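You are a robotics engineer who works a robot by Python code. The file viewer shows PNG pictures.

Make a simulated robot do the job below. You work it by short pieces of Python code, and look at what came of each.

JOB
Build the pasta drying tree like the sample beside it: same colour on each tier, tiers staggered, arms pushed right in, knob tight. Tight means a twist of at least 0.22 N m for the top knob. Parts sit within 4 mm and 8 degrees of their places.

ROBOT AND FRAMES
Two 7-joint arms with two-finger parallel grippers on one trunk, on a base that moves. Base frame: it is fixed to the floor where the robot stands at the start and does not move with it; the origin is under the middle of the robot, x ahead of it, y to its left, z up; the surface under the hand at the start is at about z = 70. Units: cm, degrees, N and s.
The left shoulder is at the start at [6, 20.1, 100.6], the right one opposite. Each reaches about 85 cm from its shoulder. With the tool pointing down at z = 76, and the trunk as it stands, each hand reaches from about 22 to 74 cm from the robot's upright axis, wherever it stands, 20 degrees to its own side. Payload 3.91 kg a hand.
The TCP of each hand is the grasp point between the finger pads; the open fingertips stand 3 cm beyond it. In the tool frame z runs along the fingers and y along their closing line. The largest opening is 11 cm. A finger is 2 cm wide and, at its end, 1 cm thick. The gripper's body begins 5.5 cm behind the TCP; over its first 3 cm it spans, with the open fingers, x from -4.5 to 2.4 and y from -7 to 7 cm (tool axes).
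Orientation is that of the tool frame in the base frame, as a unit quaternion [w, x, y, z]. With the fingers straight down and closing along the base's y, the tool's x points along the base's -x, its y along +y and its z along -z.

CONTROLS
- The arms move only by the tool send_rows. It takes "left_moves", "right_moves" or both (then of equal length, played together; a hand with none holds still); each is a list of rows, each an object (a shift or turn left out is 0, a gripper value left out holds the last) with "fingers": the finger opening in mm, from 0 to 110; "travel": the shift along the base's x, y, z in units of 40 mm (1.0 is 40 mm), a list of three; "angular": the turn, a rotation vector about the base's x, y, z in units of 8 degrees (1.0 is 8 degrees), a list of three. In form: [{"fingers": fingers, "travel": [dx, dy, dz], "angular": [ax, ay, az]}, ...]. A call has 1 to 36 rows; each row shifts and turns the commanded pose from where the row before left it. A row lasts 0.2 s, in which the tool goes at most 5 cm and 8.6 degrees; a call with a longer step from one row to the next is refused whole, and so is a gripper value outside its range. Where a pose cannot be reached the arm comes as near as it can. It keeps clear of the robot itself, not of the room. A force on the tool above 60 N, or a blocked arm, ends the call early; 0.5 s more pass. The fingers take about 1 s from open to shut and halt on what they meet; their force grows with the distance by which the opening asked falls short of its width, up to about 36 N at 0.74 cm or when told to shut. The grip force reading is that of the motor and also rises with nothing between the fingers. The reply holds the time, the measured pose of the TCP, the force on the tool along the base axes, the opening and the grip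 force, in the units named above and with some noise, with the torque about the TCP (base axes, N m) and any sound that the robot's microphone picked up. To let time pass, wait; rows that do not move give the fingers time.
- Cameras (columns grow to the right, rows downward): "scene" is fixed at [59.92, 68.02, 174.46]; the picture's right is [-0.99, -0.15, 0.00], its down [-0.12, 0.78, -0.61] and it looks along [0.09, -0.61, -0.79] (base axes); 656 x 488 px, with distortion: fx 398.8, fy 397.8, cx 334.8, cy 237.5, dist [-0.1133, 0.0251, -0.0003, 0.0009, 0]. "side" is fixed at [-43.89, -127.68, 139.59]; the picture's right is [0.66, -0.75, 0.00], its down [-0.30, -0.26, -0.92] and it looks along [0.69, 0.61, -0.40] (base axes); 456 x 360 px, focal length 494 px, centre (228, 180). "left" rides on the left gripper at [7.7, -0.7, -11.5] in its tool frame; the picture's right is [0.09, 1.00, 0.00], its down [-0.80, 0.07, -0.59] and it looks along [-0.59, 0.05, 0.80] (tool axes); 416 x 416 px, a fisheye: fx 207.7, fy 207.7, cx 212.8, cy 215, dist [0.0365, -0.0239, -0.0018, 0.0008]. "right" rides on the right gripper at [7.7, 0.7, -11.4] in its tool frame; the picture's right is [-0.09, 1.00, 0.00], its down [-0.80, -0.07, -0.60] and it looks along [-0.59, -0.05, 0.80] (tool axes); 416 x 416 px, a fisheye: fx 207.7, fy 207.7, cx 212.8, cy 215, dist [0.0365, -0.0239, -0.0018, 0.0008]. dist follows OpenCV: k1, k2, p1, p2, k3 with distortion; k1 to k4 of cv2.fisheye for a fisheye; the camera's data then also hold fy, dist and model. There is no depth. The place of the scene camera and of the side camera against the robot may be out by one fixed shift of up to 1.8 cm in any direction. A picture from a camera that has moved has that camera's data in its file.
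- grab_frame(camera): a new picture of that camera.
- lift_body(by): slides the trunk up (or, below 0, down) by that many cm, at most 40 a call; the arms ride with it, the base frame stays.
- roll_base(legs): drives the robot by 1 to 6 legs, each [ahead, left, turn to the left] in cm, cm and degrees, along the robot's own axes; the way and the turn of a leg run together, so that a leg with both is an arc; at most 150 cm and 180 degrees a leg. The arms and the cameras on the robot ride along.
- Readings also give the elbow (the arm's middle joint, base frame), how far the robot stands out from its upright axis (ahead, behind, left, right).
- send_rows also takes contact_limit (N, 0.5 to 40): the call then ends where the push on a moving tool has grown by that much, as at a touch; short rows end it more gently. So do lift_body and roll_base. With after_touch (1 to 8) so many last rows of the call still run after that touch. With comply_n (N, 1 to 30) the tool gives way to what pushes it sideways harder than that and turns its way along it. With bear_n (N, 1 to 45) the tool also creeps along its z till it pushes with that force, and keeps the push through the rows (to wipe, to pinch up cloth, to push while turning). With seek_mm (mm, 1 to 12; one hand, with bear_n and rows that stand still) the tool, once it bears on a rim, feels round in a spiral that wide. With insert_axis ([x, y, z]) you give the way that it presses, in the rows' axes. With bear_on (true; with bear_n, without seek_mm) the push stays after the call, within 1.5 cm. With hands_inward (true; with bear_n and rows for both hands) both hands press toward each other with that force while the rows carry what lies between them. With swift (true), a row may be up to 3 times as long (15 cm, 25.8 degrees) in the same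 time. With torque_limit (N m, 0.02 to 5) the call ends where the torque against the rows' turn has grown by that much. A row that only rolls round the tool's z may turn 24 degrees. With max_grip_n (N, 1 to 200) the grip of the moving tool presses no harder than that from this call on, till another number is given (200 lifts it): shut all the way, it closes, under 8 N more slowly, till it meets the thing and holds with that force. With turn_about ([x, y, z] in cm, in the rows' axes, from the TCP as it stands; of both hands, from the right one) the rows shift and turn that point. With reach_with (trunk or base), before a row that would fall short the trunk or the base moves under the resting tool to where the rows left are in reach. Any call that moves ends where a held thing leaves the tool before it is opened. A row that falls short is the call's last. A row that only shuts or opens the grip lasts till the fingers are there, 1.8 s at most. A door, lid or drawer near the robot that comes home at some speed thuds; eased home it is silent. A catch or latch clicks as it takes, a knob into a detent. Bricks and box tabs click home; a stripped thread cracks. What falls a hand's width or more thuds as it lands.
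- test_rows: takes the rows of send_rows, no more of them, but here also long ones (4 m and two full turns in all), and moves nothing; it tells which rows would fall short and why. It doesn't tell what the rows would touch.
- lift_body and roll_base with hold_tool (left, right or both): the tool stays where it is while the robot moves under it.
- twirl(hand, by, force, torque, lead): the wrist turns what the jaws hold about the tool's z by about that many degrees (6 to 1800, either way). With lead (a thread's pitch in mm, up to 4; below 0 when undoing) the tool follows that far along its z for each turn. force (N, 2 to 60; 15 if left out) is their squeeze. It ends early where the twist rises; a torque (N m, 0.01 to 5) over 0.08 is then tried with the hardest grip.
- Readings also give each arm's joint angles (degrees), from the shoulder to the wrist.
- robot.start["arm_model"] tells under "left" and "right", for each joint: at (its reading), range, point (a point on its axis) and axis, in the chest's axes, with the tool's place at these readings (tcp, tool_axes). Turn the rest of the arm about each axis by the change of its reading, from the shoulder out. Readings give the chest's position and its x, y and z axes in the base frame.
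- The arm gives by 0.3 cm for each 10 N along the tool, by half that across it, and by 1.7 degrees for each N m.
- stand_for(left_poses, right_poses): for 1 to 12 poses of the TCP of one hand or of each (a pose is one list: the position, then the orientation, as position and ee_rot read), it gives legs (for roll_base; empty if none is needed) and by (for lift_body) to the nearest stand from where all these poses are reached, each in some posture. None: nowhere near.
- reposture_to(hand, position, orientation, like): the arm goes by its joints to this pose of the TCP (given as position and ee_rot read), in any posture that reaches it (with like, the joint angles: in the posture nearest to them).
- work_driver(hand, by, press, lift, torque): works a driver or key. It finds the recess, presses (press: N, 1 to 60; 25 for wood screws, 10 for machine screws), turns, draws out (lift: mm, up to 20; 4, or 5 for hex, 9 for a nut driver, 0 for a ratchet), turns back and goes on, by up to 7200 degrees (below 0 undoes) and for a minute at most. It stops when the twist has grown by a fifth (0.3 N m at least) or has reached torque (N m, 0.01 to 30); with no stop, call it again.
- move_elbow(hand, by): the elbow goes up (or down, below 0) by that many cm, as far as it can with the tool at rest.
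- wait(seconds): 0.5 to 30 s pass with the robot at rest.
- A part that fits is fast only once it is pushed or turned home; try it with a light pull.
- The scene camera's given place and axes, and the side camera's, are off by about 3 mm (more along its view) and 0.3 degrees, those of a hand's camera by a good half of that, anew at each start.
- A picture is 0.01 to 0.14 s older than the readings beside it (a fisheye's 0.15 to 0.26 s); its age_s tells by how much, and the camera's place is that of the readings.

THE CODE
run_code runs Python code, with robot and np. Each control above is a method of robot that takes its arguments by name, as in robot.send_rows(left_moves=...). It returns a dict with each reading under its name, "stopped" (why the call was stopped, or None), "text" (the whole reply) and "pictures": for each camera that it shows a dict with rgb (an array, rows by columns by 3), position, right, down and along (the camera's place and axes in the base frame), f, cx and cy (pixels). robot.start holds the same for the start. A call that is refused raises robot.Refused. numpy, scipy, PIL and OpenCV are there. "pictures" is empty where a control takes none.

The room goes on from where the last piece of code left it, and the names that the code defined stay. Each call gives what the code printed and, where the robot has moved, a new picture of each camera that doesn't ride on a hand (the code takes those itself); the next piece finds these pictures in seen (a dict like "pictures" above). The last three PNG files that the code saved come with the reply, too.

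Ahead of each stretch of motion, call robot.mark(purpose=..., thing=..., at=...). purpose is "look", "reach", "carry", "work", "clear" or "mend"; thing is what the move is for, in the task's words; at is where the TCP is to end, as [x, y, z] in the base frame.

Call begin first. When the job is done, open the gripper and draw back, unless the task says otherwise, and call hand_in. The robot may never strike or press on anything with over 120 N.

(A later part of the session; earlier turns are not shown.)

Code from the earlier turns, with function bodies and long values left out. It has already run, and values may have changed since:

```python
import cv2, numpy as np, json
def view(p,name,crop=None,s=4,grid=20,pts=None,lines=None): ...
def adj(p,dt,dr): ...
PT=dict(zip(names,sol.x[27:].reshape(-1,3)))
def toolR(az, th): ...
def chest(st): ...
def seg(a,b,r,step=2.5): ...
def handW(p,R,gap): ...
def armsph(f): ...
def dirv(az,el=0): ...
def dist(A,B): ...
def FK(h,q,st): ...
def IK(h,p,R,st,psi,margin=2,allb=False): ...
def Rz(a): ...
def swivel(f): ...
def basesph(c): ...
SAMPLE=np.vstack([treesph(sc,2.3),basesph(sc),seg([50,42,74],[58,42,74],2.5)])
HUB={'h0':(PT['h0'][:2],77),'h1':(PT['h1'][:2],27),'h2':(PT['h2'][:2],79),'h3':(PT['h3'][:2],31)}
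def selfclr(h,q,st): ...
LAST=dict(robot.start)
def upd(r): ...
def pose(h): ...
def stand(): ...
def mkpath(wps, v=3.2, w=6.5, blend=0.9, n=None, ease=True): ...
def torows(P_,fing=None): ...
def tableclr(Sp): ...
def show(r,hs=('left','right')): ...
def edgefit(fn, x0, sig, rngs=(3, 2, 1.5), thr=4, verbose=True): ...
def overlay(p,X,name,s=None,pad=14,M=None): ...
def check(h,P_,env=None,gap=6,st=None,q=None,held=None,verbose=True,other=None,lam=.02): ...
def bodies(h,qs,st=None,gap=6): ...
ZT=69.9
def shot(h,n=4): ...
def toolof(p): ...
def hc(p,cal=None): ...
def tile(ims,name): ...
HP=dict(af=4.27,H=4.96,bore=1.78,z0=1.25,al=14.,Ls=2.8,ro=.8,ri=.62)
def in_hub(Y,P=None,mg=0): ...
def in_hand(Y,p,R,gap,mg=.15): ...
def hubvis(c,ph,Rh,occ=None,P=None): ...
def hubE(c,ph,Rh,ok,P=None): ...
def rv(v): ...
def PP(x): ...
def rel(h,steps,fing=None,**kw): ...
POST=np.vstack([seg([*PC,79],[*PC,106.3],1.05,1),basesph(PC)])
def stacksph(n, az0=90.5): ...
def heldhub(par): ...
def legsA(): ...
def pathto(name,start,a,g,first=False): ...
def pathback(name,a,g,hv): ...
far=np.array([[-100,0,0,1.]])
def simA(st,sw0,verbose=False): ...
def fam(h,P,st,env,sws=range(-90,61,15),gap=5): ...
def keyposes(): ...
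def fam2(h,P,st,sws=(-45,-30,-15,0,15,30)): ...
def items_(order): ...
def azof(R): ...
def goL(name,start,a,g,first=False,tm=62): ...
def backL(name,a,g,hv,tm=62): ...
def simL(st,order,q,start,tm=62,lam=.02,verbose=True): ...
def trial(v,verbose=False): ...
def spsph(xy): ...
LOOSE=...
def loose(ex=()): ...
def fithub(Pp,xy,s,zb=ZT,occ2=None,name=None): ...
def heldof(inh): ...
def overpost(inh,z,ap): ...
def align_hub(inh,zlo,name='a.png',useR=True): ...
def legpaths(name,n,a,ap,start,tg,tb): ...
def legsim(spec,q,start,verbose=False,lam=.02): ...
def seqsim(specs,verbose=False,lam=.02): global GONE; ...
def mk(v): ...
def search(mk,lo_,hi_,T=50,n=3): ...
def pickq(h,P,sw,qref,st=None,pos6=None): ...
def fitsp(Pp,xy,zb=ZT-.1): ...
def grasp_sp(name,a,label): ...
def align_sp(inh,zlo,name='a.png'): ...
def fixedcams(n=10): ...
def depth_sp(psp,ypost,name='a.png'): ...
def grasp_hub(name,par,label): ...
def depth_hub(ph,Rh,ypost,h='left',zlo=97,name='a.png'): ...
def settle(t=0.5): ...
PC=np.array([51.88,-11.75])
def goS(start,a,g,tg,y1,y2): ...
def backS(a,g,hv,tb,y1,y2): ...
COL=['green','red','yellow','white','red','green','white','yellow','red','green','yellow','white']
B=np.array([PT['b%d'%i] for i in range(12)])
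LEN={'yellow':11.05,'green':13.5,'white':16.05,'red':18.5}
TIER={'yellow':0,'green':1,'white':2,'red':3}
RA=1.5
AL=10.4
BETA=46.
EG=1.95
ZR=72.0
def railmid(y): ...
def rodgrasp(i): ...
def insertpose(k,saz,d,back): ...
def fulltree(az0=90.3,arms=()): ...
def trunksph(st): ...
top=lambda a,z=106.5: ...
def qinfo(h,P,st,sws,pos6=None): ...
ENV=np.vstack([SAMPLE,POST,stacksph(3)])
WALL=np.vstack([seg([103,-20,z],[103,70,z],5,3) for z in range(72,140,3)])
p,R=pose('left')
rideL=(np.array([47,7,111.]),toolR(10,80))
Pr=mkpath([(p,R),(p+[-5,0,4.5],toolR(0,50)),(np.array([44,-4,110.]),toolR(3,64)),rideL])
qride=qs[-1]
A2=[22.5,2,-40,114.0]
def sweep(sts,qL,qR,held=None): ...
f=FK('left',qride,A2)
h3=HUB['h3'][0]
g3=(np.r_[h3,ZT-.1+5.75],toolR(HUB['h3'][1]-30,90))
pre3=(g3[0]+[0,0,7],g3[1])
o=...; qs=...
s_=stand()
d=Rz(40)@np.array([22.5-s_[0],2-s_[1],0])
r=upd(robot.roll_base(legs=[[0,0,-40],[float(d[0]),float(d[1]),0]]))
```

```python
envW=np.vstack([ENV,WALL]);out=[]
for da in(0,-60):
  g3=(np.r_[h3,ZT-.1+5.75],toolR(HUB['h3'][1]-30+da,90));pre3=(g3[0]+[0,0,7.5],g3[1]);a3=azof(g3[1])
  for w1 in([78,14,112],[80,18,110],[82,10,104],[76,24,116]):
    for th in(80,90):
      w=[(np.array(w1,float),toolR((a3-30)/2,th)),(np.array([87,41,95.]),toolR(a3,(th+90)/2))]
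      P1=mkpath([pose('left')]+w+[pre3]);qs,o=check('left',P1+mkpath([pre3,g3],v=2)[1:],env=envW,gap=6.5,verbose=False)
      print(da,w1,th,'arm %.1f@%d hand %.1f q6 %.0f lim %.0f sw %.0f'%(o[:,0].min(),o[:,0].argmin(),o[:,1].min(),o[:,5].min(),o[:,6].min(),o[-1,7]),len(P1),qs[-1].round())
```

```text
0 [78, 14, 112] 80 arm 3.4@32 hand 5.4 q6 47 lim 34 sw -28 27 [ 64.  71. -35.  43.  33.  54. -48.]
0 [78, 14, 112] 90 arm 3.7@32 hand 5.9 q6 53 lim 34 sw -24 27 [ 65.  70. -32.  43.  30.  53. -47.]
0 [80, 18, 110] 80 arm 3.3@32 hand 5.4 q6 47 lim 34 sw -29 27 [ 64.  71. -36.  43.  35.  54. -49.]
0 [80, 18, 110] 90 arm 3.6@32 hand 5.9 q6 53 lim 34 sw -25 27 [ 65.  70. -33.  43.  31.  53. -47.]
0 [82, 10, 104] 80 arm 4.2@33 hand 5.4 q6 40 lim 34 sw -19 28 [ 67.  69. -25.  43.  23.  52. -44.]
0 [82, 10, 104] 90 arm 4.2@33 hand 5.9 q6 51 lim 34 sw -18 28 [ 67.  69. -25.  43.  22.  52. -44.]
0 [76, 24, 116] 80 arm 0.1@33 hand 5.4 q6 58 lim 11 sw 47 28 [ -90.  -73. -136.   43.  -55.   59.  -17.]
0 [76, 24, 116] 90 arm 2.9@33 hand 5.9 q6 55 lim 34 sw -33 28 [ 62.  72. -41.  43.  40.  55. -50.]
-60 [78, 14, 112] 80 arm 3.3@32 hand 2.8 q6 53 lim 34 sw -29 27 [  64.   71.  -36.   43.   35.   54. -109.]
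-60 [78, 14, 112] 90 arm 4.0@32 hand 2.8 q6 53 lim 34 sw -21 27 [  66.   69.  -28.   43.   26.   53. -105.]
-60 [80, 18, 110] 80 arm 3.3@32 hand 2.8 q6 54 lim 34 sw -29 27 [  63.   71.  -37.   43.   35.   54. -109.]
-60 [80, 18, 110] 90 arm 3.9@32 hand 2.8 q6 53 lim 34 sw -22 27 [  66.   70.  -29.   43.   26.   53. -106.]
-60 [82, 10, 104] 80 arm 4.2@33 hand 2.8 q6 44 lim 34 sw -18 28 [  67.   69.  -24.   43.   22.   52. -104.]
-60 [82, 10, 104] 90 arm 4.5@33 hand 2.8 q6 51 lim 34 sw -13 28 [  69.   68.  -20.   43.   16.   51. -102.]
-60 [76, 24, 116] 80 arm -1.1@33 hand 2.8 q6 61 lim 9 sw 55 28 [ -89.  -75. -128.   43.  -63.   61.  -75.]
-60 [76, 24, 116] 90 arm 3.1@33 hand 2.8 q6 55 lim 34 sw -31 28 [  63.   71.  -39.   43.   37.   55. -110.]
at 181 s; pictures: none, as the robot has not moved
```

```python
g3=(np.r_[h3,ZT-.1+5.75],toolR(HUB['h3'][1]-30,90));pre3=(g3[0]+[0,0,7.5],g3[1]);a3=azof(g3[1])
W3=[(np.array([82,10,104.]),toolR(-15,90)),(np.array([87,41,95.]),toolR(a3,90))]
P1=mkpath([pose('left')]+W3+[pre3]);P2=mkpath([pre3,g3],v=2)
q0=np.array(LAST['left_joint angles']);good=True
for dq in(-6,0,6):
    qs,o=check('left',P1+P2[1:],env=envW,gap=6.5,q=q0+np.array([1,0,1,0,0,0,0])*dq,lam=.03);good&=o[:,0].min()>3.5
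print(robot.test_rows(left_moves=torows(P1+P2[1:]))['text'])
robot.mark(purpose='reach',thing='top hub',at=list(pre3[0]))
if good: rest=P1
else:
    r=upd(robot.send_rows(left_moves=torows(P1[:12])));show(r,['left']);rest=mkpath([pose('left')]+[P1[14]]+W3[1:]+[pre3])
    qs,o=check('left',rest+P2[1:],env=envW,gap=6.5);good=o[:,0].min()>3.5
if good:
    r=upd(robot.send_rows(left_moves=torows(rest)));settle();show(r,['left'])
    La=shot('left');view(La,'a.png',(100,60,330,250),4.5,20)
```

```text
left n 33 arm/hand/table/self/other/q6/lim [ 4.   5.9  2.6 16.8 14.3 51.3 34. ] at [33 24 33  5  0 16  0] sw [ 29. -21.] err 0.0 q [ 66.  69. -28.  43.  26.  53. -45.]
left n 33 arm/hand/table/self/other/q6/lim [ 4.2  5.9  2.6 16.8 14.3 51.1 34. ] at [33 24 33  5  0 16  0] sw [ 29. -18.] err 0.0 q [ 67.  69. -25.  43.  22.  52. -44.]
left n 33 arm/hand/table/self/other/q6/lim [ 4.4  5.9  2.6 16.8 14.3 51.1 34. ] at [33 24 33  5  0 16  0] sw [ 28. -15.] err 0.0 q [ 68.  69. -22.  43.  19.  52. -43.]
every row is in reach
stopped: None | t 187.3
left [87.4  47.13 83.13] az -0.6 th 90.0 ytilt 0.1 F [-0.2, 1.2, 0.2] T [0.03, 0.04, 0.01] gap 6.99 0.0 q [64.2, 58.3, -25.9, 51.0, 20.4, 54.5, -44.7] sw -17
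{"left joints allow a turn about the tool's z of": [140.0, -230.0]}
at 188 s; pictures: scene, side, a.png
```

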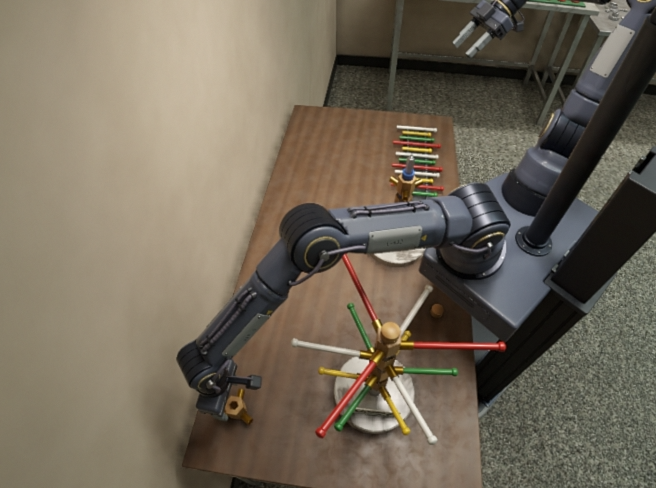

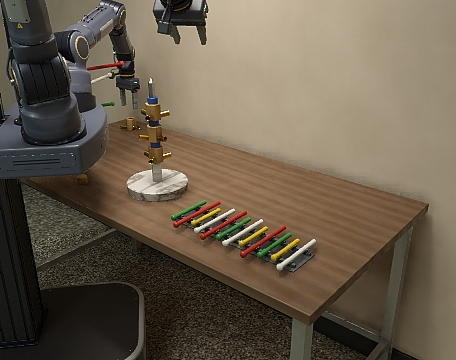

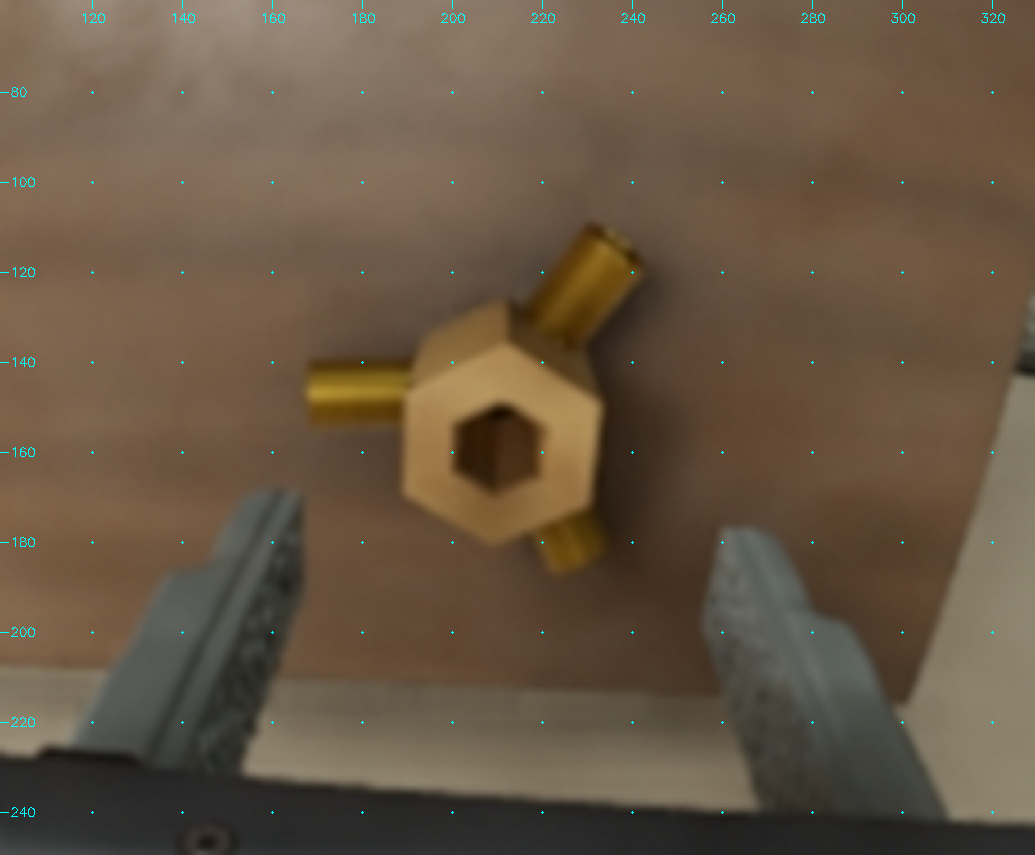

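```python
ph,s=fithub(La,*HUB['h3'],zb=ZT-.1,name='a.png');print(ph,s)
g3=(np.r_[ph[:2],ZT-.1+5.8],toolR(s-30,90));P2=mkpath([pose('left'),(g3[0]+[0,0,3],g3[1]),g3],v=2);qs,o=check('left',P2,env=envW,gap=6.5)
if np.linalg.norm(ph[:2]-h3)<.8 and o[:,0].min()>3.3:
    robot.mark(purpose='reach',thing='top hub',at=list(g3[0]))
    r=upd(robot.send_rows(left_moves=torows(P2,58),contact_limit=8));show(r,['left']);print(g3[0])
    if not r['stopped']:
        r=upd(robot.send_rows(left_moves=[{'fingers':0}]));show(r,['left'])
        Lb=shot('left');view(Lb,'b.png',(130,100,300,250),6,10)
        pt,Rt=Lb['tcp'],toolof(Lb);phb,sb=fithub(Lb,ph[:2],azof(Rt)+30,ZT-.1);INH=(Rt.T@(phb-pt),Rt.T@Rz(sb));print(INH[0],sb)
```

```text
fit [0.047, -0.214, 0.07, 0.267] sd [0.012, 0.005, 0.032, 0.143] n 126 / 130 mad px 0.19
[87.29 46.88 69.87] 29.649899072912206
left n 6 arm/hand/table/self/other/q6/lim [ 4.4  5.9  2.6 33.4 14.3 51.5 41.3] at [6 0 6 0 0 6 6] sw [-17. -18.] err 0.0 q [ 67.  69. -25.  43.  22.  52. -44.]
stopped: None | t 191.2
left [87.27 46.99 75.36] az -0.6 th 90.1 ytilt 0.1 F [0.3, 0.0, -1.2] T [0.03, -0.01, -0.01] gap 5.8 0.1 q [66.9, 68.5, -24.2, 43.9, 21.1, 51.1, -43.9] sw -17
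{"left joints allow a turn about the tool's z of": [140.0, -230.0]}
[87.29 46.88 75.6 ]
stopped: None | t 192.4
left [87.13 46.89 75.61] az -0.2 th 89.9 ytilt -0.1 F [-0.4, -0.5, 1.2] T [-0.01, 0.04, 0.02] gap 4.1 35.5 q [67.1, 68.3, -23.9, 44.1, 21.4, 51.0, -43.9] sw -17
{'left_mean force': [0.06, -0.15, 0.57], 'right_mean force': [0.17, -0.08, 0.0], "left joints allow a turn about the tool's z of": [140.0, -230.0]}
fit [-0.116, -0.039, 0.197, -0.012] sd [0.013, 0.007, 0.022, 0.137] n 86 / 91 mad px 0.25
[-0.03 -0.04  5.61] 29.636721519251726
at 192 s; pictures: scene, side, a.png, b.png
```

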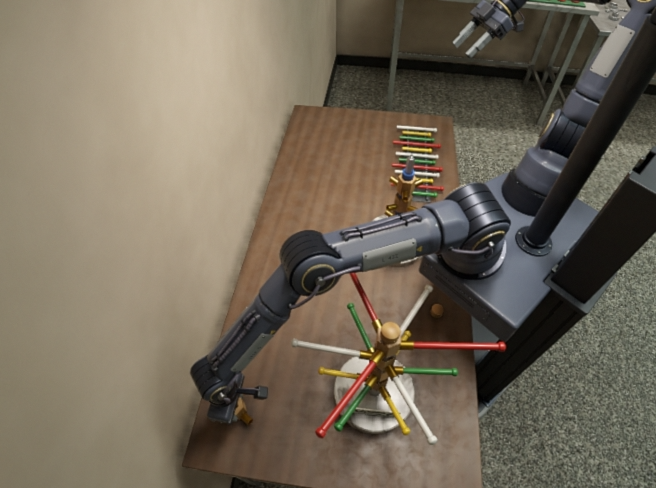

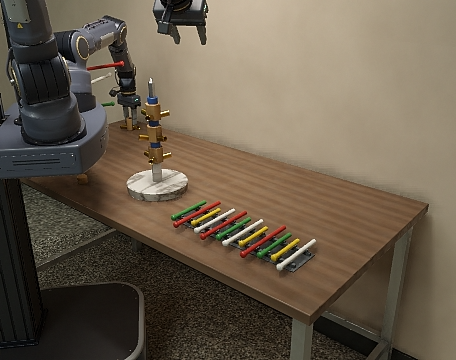

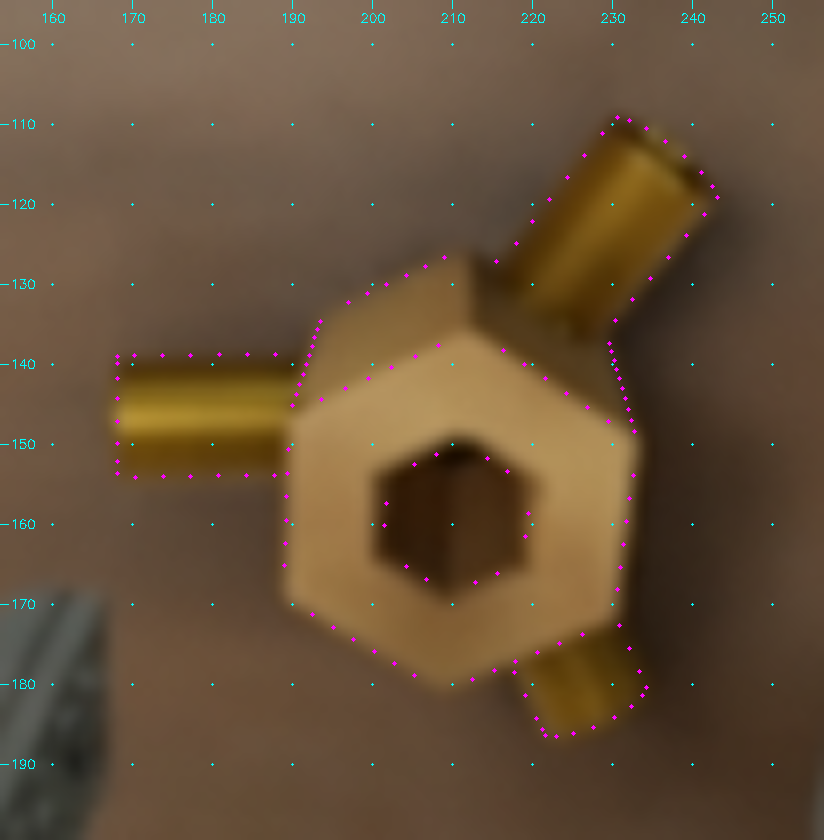

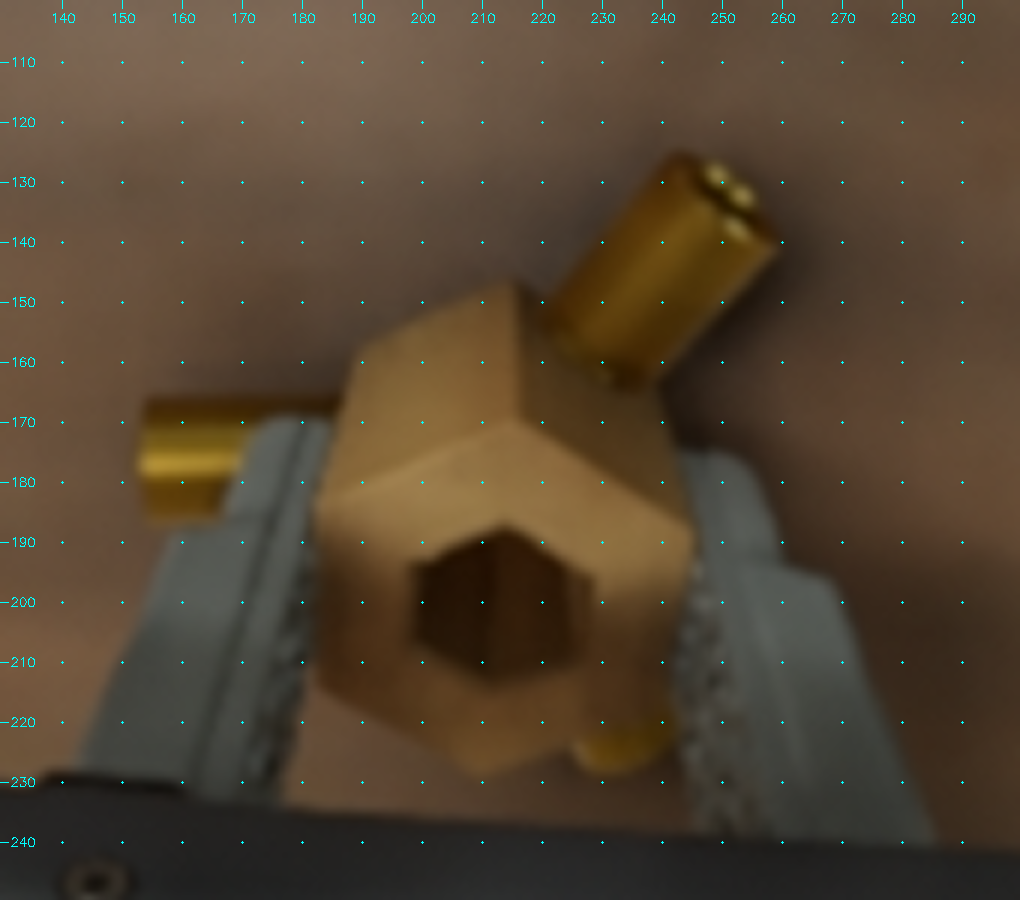

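```python
HP['bore']=1.92;del LOOSE['h3']
p,R=pose('left');SB=[2.3,-22,0,103.]
cA,RA2=chest(stand());cB,RB=chest(SB);endB=np.array([55,-5,117.])
rideL=(cA+RA2@(endB-cB),RA2@toolR(.3,90));print(rideL[0],azof(rideL[1]))
P3=mkpath([(p,R),(p+[0,0,7],R),(np.array([87,41,95.]),R),(np.array([82,12,106.]),toolR(-15,90)),(np.array([78,-8,119.]),toolR(-30,90)),rideL],v=3.5)
qs,o=check('left',P3,env=envW,gap=4.2,held=heldof(INH));qride=qs[-1]
s_=stand();sweep([[s_[0]+(SB[0]-s_[0])*t,s_[1]+(SB[1]-s_[1])*t,-40,113.8] for t in(0,.25,.5,1)]+[[SB[0],SB[1],h,113.8] for h in(-20,0)]+[SB],qride,LAST['right_joint angles'])
if o[:,:2].min()>3.5 and len(P3)<=37:
    robot.mark(purpose='carry',thing='top hub',at=list(endB))
    r=upd(robot.send_rows(left_moves=torows(P3)));show(r,['left'])
    s_=stand();d=Rz(-s_[2])@np.array([SB[0]-s_[0],SB[1]-s_[1],0])
    r=upd(robot.roll_base(legs=[[float(d[0]),float(d[1]),0],[0,0,float(-s_[2])]]));print(r['stopped'],stand());show(r)
```

```text
[ 73.86 -18.42 127.93] -39.47035775222653
left n 28 arm/hand/table/self/other/q6/lim [ 4.6  5.6 -0.3 23.6 14.3 51.  15.7] at [ 0  5  0 17  0  0 28] sw [-17.  12.] err 0.0 q [-27.  33. -19.  53. -10.  99.  10.]
[ 22.5   2.2 -40.  113.8] trunk 4.9 left 5.9 right 22.1
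[ 17.4  -3.8 -40.  113.8] trunk 7.8 left 13.3 right 27.5
[ 12.4  -9.9 -40.  113.8] trunk 10.3 left 16.3 right 33.6
[  2.3 -22.  -40.  113.8] trunk 18.3 left 23.0 right 47.2
[  2.3 -22.  -20.  113.8] trunk 22.2 left 20.3 right 42.7
[  2.3 -22.    0.  113.8] trunk 24.0 left 17.8 right 34.1
[  2.3 -22.    0.  103. ] trunk 21.0 left 7.5 right 30.8
stopped: None | t 199.1
left [ 73.87 -18.56 127.78] az -39.6 th 89.9 ytilt 0.0 F [-0.2, 0.2, -1.9] T [-0.01, -0.01, -0.02] gap 4.1 36.3 q [-27.4, 32.6, -19.6, 53.4, -9.5, 99.0, 9.2] sw 12
{"left joints allow a turn about the tool's z of": [190.0, -180.0]}
None [2.24, -21.94, np.float64(0.04010703910834209), 113.85]
stopped: None | t 203.1
left [ 54.89  -4.77 127.95] az 0.1 th 89.9 ytilt -0.0 F [0.3, -0.8, -0.2] T [0.01, 0.01, -0.03] gap 4.1 35.6 q [-27.4, 32.6, -19.6, 53.4, -9.5, 99.0, 9.2] sw 12
right [ 43.1  -44.84 123.41] az 70.1 th 44.9 ytilt -0.0 F [0.1, -0.5, 0.2] T [0.02, 0.01, 0.0] gap 5.37 0.0 q [70.5, -0.5, 56.7, 100.5, 27.2, 72.4, -93.2] sw -24
at 203 s; pictures: scene, side
```

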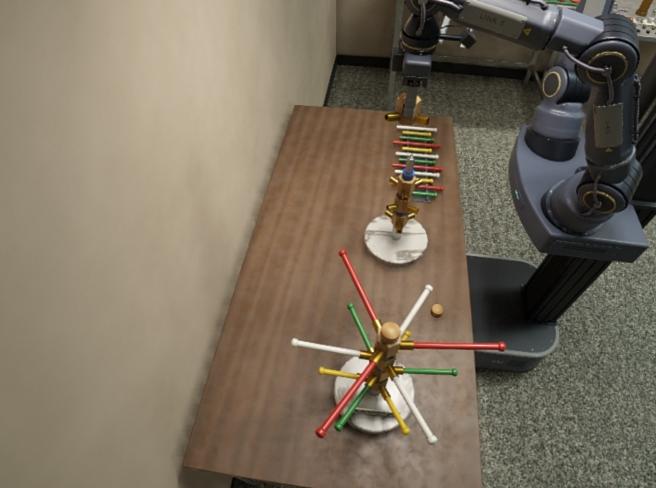

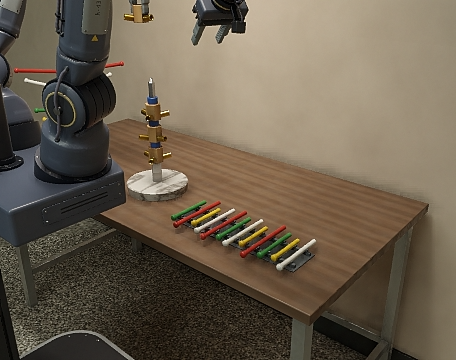

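```python
r=upd(robot.lift_body(by=-10.8));print(r['stopped'],stand())
R=toolR(.5,90);hv=(np.r_[PC,108.3]-R@INH[0],R);P3=mkpath([pose('left'),(hv[0]+[.5,1,1.2],R),hv],v=2.5);qs,o=check('left',P3,gap=4.2,held=heldof(INH))
robot.mark(purpose='carry',thing='top hub',at=list(hv[0]))
r=upd(robot.send_rows(left_moves=torows(P3)));settle();show(r,['left'])
La=shot('left',6);Ra=shot('right',6);view(La,'a.png',(130,80,300,250),6,10);view(Ra,'b.png',(180,130,280,240),9,10)
```

```text
None [2.25, -21.9, np.float64(-0.005729577932209639), 102.96]
left n 6 arm/hand/table/self/other/q6/lim [22.7  0.6 38.  30.9 14.3 91.5 15.9] at [6 6 6 6 0 6 0] sw [11. 11.] err 0.0 q [-35.  31. -19.  65.  -9.  92.  20.]
stopped: None | t 206.6
left [ 51.64 -11.66 113.76] az 0.6 th 90.0 ytilt 0.2 F [-0.3, -0.1, -0.4] T [0.02, 0.0, 0.01] gap 4.1 35.9 q [-35.8, 30.7, -18.3, 66.4, -9.8, 90.9, 20.3] sw 12
{"left joints allow a turn about the tool's z of": [210.0, -190.0]}
at 207 s; pictures: scene, side, a.png, b.png
```

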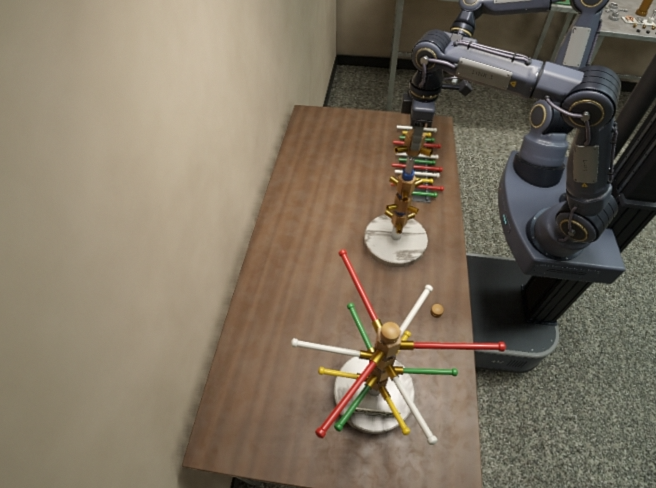

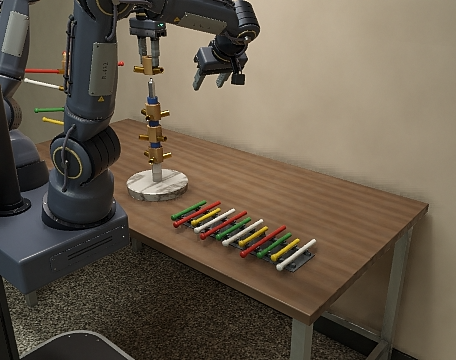

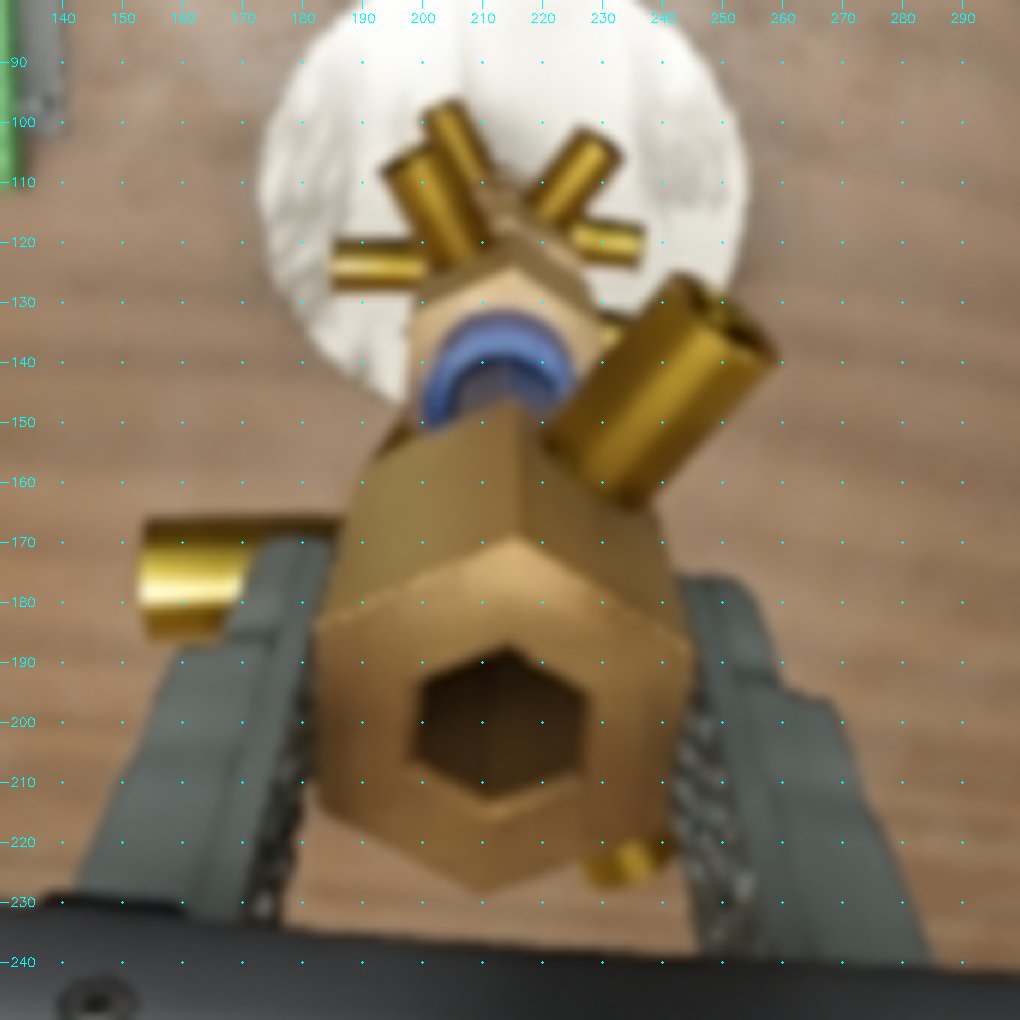

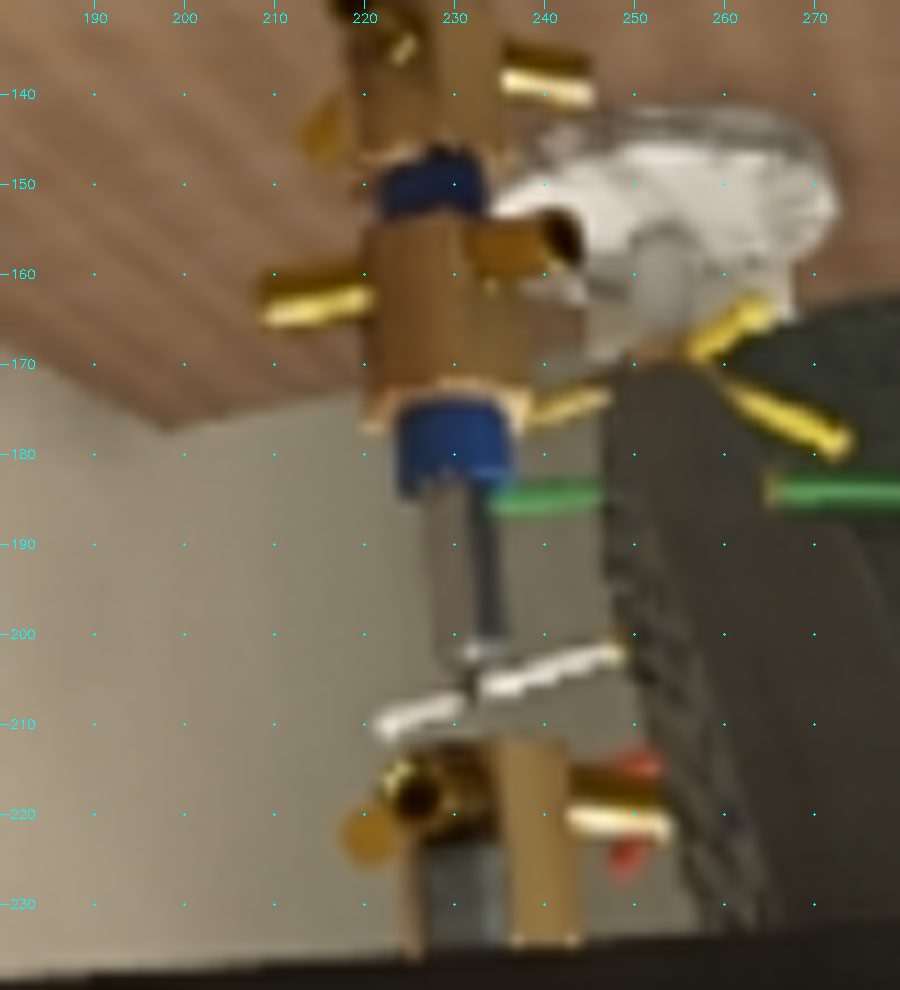

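```python
def in_stack(Y,c,az0,n,skip=None,nsp=3):
    ins=(np.linalg.norm(Y[...,:2]-c,axis=-1)<1.0)&(Y[...,2]<106)
    for k in range(n):
        if k!=skip: ins|=in_hub((Y-np.r_[c,79.9+7*k])@Rz(az0+60*k),None,-.1)
    for k in range(nsp): ins|=(np.linalg.norm(Y[...,:2]-c,axis=-1)<1.7)&(Y[...,2]>84.95+7*k)&(Y[...,2]<86.9+7*k)
    return ins
pt,Rt=La['tcp'],toolof(La);ph=pt+Rt@INH[0];Rh=Rt@INH[1];cL,cR=hc(La),hc(Ra)
occH=lambda Y:in_hand(Y,pt,Rt,4.2)|in_hand(Y,Ra['tcp'],toolof(Ra),Ra['gap'],.25)
okH=[hubvis(c,ph,Rh,occH) for c in(cL,cR)]
okS={(i,k):hubvis(c,np.r_[PC,79.9+7*k],Rz(90.3+60*k),lambda Y:occH(Y)|in_hub((Y-ph)@Rh,None,-.15)|in_stack(Y,PC,90.3,3,k)) for i,c in enumerate((cL,cR)) for k in(1,2)}
def f(x):
    cs=[cL,adj(cR,x[11:14],[0,0,0])];F=[hubE(c,ph+x[:3],rv(x[3:6])@Rh,ok) for c,ok in zip(cs,okH)]
    for (i,k),ok in okS.items(): F.append(hubE(cs[i],np.r_[x[6:8],79.9+7*k+x[8]],Rz(90.3+60*k+x[8+k]),ok))
    return F
x,M=edgefit(f,[0,0,0,0,0,0,*PC,0,0,0,0,0,0],[.3,.3,.3,1,1,1,.4,.4,.2,2,2,.2,.2,.2],rngs=(3,2,1.5,1.2),thr=3)
p_=ph+x[:3];R_=rv(x[3:6])@Rh;print(p_,x[6:8]-p_[:2],'axis',np.degrees(R_[:2,2]),'yaw',np.degrees(np.arctan2(R_[1,0],R_[0,0])))
F=f(x);tile([overlay(cL,np.vstack([F[0][1],F[2][1],F[3][1]]),None,s=6),overlay(F[1][0],np.vstack([F[1][1],F[4][1],F[5][1]]),None,s=8)],'a.png')
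```

```text
fit [0.051, -0.005, -0.045, 0.001, -0.818, 0.27, 51.826, -11.552, -0.398, 0.234, 0.065, -0.661, -0.687, 0.256] sd [0.013, 0.009, 0.019, 0.174, 0.156, 0.127, 0.012, 0.009, 0.047, 0.241, 0.221, 0.031, 0.106, 0.03] n 532 / 594 mad px 0.33
[ 51.73 -11.68 108.1 ] [0.09 0.13] axis [-0.73 -0.33] yaw 30.800613887392725
at 207 s; pictures: a.png
```

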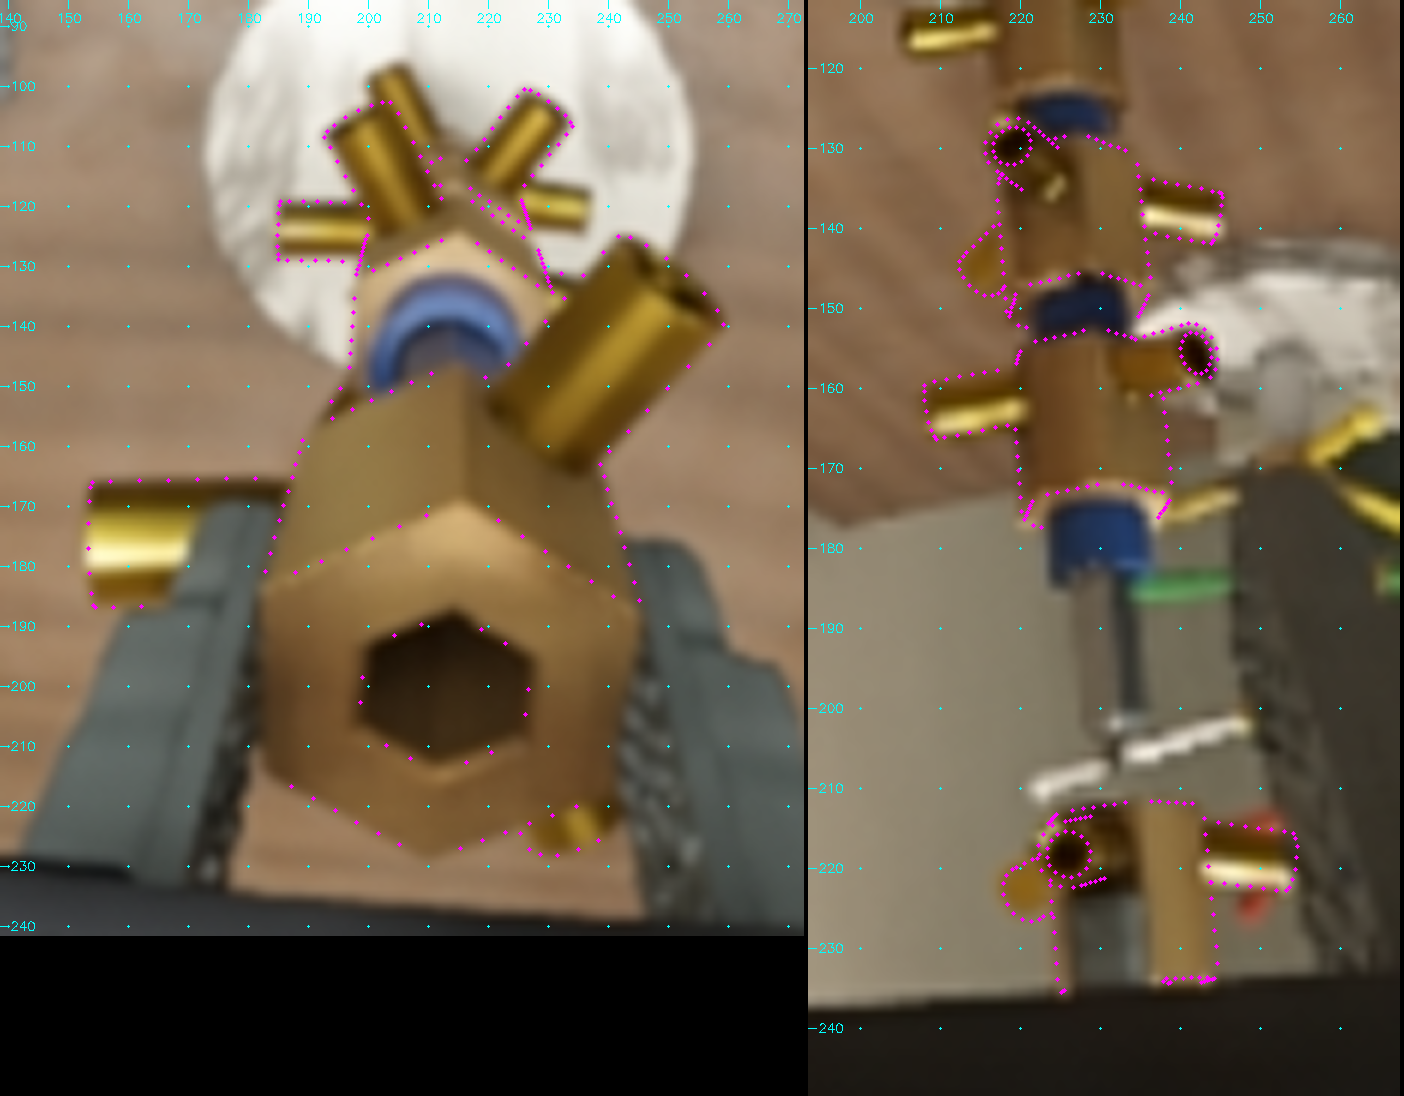

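```python
robot.mark(purpose='carry',thing='top hub down the post',at=[51.76,-11.62,106.6])
r=rel('left',[[.13,.05,-1,0,.3,-.3],[0,0,-1]]+[[0,0,-.3]]*6+[[0,0,-.9]]*3+[[0,0,-.15]]*10,contact_limit=7)
settle();Lc=shot('left',3);view(Lc,'a.png',(130,80,300,250),6,10)
```

```text
stopped: stopped in row 19 (left hand): the force on the tool changed by as much as was asked; the commanded pose now lies on the row's line, as far along as the tool got | t 212.2
left [ 51.7  -11.77 106.58] az 0.3 th 90.3 ytilt 0.1 F [-1.4, -0.4, -1.3] T [-0.02, 0.01, -0.01] gap 4.1 35.3 q [-33.7, 31.9, -18.2, 77.3, -9.8, 78.7, 20.4] sw 11
{"left joints allow a turn about the tool's z of": [210.0, -200.0], 'stopped in row 19 (left hand)': "the force on the tool changed by as much as was asked; the commanded pose now lies on the row's line, as far along as the tool got"}
at 213 s; pictures: scene, side, a.png
```

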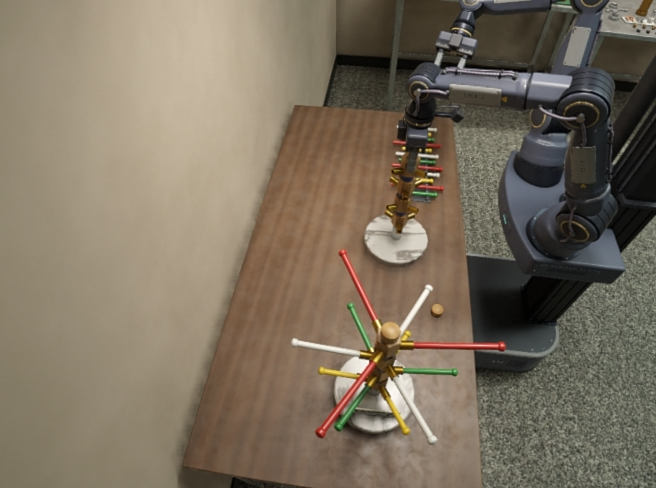

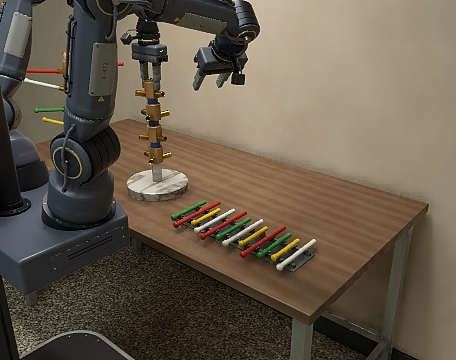

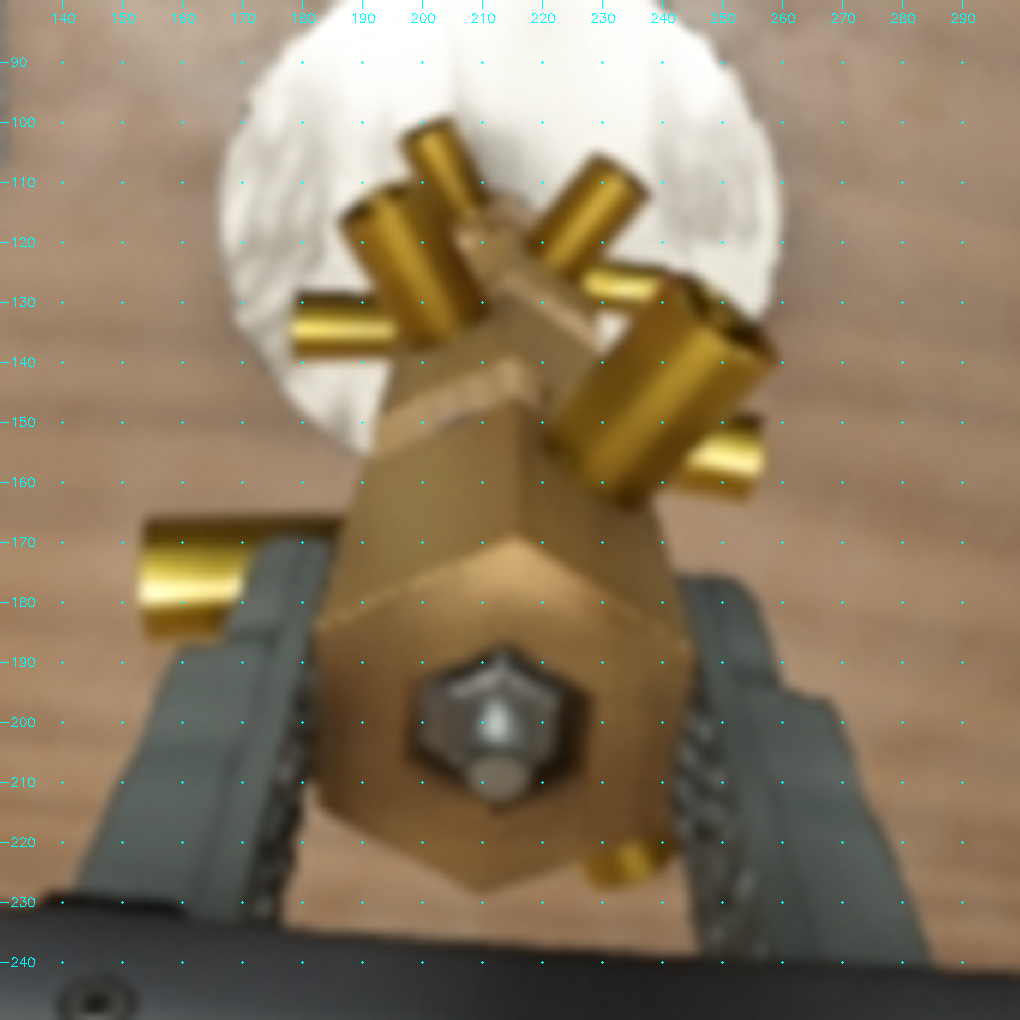

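```python
PC=np.array([51.8,-11.75]);SAZ=270.3
ORDER=[0,1,2,3,5,4,7,6,9,8,10,11]
def rodheld(i):
    p,R,d=rodgrasp(i);u=R.T@dirv(RA);g=np.array([0,0,EG]);L=LEN[COL[i]]
    return np.vstack([seg(g+(d-.5)*u,g+(d-L)*u,.65,1),[[*(g+(d-L)*u),.95]]])
def racksph(ex): 
    o=[seg(B[i]*[1,1,0]+[0,0,ZR],B[i]*[1,1,0]+[0,0,ZR]+LEN[COL[i]]*dirv(RA),.65,1.2) for i in range(12) if i not in ex]
    return np.vstack(o+[far])
def jcheck2(q0,q1,env,held=None,gap=2.6,n=21,other=None,h='right'):
    st=stand();o=[]
    for t in np.linspace(0,1,n):
        q=np.array(q0)+(np.array(q1)-np.array(q0))*t;f=FK(h,q,st);A=armsph(f);H=handW(f['p'],f['R'],gap)
        if held is not None:H=np.vstack([H,np.c_[held[:,:3]@f['R'].T+f['p'],held[:,3]]])
        o.append([dist(A,env),dist(H,env),tableclr(H),selfclr(h,q,st),dist(np.vstack([A,H]),other) if other is not None else 99,*f['p']])
    return np.array(o)
def leftbody(stop):
    a=[.3,-59.7,-119.7,-179.7,-59.7,-119.7][stop];q=pickq('left',top(a,106.6),11,np.array([-34,32,-18,77,-10,79,20+a]));return bodies('left',[q],gap=4.2)[0]
def armsat(n): # arms in place before arm n, in the tree's turn at that time
    stop=n//2;return [(TIER[COL[ORDER[m]]],SAZ-60*(stop-m//2)) for m in range(n)]
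QRK=np.array([10,60,-10,128,-10,-50,-15.]);QIN=np.array([1,43,15,93,5,43,-84.])
def prerack(i):
    p,R,d=rodgrasp(i);return p+[-1.5,0,5.5],R
def retreat(k,P):
    p,R=P;u=dirv(SAZ,AL);n_=np.array([0,np.sin(np.radians(AL)),np.cos(np.radians(AL))])
    return [P,(p-3.5*R[:,2],R),(p+3.2*n_+(8+1.2*k)*u+[-1,0,0],R)]
for n,i in enumerate(ORDER):
    k=TIER[COL[i]];stop=n//2;LB=leftbody(stop);p,R,d=rodgrasp(i);env=np.vstack([fulltree(90.3-60*stop,armsat(n)),racksph(ORDER[:n+1])])
    swr=-10 if i<8 else 0
    q0=pickq('right',prerack(i),swr,QRK,pos6=False);qs,o=check('right',mkpath([prerack(i),(p,R)],v=2)+mkpath([(p,R),(p+[0,0,5],R)],v=2)[1:],q=q0,env=env,gap=2.6,other=LB,verbose=False)
    pin=insertpose(k,SAZ,d,2.8+3.5);q1=pickq('right',pin,-30,QIN,pos6=True);oj=jcheck2(qs[-1],q1,env,rodheld(i),1.2,other=LB)
    home=insertpose(k,SAZ,d,0);qs2,o2=check('right',mkpath([pin,home],v=2)+mkpath(retreat(k,home))[1:],q=q1,env=env,gap=2.6,other=LB,verbose=False)
    s='%d %s rack self %.1f q6 %.0f | out'%(i,COL[i],o[:,3].min(),o[:,5].min())+str(oj[:,:5].min(0).round(1))+str(oj[:,1].argmin())+' | ins'+str(o2[:,:6].min(0).round(1))
    if n<11:
        env2=np.vstack([fulltree(90.3-60*stop,armsat(n)+[(k,SAZ)]),racksph(ORDER[:n+1])]);j=ORDER[n+1]
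        oj=jcheck2(qs2[-1],pickq('right',prerack(j),-10 if j<8 else 0,QRK,pos6=False),env2,None,2.6,other=LB);s+=' | back'+str(oj[:,:5].min(0).round(1))+str(oj[:,1].argmin())
    print(s)
q0=pickq('right',prerack(0),-10,QRK,pos6=False);oj=jcheck2(LAST['right_joint angles'],q0,np.vstack([fulltree(),racksph([])]),None,5.4,other=leftbody(0));print(oj[::2].round(1))
```

```text
0 green rack self 2.2 q6 53 | out[12.3  2.   4.2  3.6 12.9]19 | ins[11.4  2.9 18.1 24.1  8.5 40.9] | back[10.6 -0.2  5.2  3.1 14.2]2
1 red rack self 3.1 q6 54 | out[10.2 -1.2  5.4  4.6  5.1]12 | ins[22.   5.2 32.6 26.8  5.3 61.7] | back[ 3.6 -1.7  5.8  4.4 13.1]5
2 yellow rack self 4.4 q6 54 | out[12.2  2.7  2.8  5.8 14.3]20 | ins[10.2  1.8 10.9 22.2 12.  32.4] | back[15.1  1.7  4.2  5.6 14.3]1
3 white rack self 5.6 q6 52 | out[15.3  2.7  5.2  7.   9.5]20 | ins[17.   4.  25.3 25.2  7.4 50.8] | back[13.9  1.6  5.9  8.7 14.1]1
5 green rack self 8.7 q6 45 | out[16.9  2.3  4.7 10.  14.3]4 | ins[11.4  2.9 18.1 24.1  9.2 40.9] | back[15.3  1.6  5.4  7.2 14.3]1
4 red rack self 7.2 q6 49 | out[15.9  2.7  5.6  8.6  6.2]20 | ins[22.   5.2 32.6 26.8  5.5 61.7] | back[14.9  1.6  6.2 13.  14.3]1
7 yellow rack self 13.0 q6 37 | out[16.3  1.7  3.5 14.1 14.3]4 | ins[10.2  1.8 10.9 22.2 11.3 32.4] | back[17.1  2.3  4.8 10.7 14.3]0
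6 white rack self 10.7 q6 41 | out[17.5  2.7  5.6 11.9  8.8]20 | ins[16.9  3.9 25.3 25.2  7.1 50.8] | back[18.   2.2  6.3 17.  13.9]0
9 green rack self 17.0 q6 38 | out[16.8  2.7  5.4 17.7 14.3]20 | ins[11.4  2.8 18.1 24.1  9.2 40.9] | back[17.9  2.3  5.8 15.4 14.3]0
8 red rack self 15.4 q6 40 | out[19.   2.7  5.8 16.2  6.2]20 | ins[21.9  5.2 32.6 26.8  5.5 61.7] | back[17.8  2.2  6.3 18.5 14.3]0
10 yellow rack self 18.5 q6 36 | out[16.3  2.7  3.7 19.1 14.3]20 | ins[10.1  1.7 10.9 22.2 11.9 32.3] | back[17.   2.3  5.9 20.  14.3]0
11 white rack self 20.0 q6 35 | out[21.9  2.7  5.8 20.5  9.5]20 | ins[16.9  4.  25.3 25.2  7.3 50.8]
[[ 24.4  27.4  40.   22.4  14.3  42.9 -44.8 112.6]
 [ 24.4  24.5  36.5  21.7  14.3  45.7 -44.1 109.3]
 [ 24.4  21.5  32.3  20.7  14.3  48.1 -42.6 105.3]
 [ 24.4  19.   27.4  19.7  14.3  49.8 -40.5 100.7]
 [ 24.4  17.4  22.3  18.7  14.3  50.4 -38.   95.9]
 [ 24.4  13.9  17.3  17.7  14.3  50.1 -35.6  91. ]
 [ 21.6  10.   12.7  14.   14.3  48.8 -33.6  86.5]
 [ 19.8   6.5   9.1  10.2  14.3  46.9 -32.5  82.7]
 [ 18.8   4.1   6.6   6.5  14.3  45.  -32.2  80. ]
 [ 18.2   3.    5.6   3.7  14.3  43.4 -32.6  78.7]
 [ 18.1   3.5   6.3   2.2  14.3  42.3 -33.3  78.9]]
at 213 s; pictures: none, as the robot has not moved
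```

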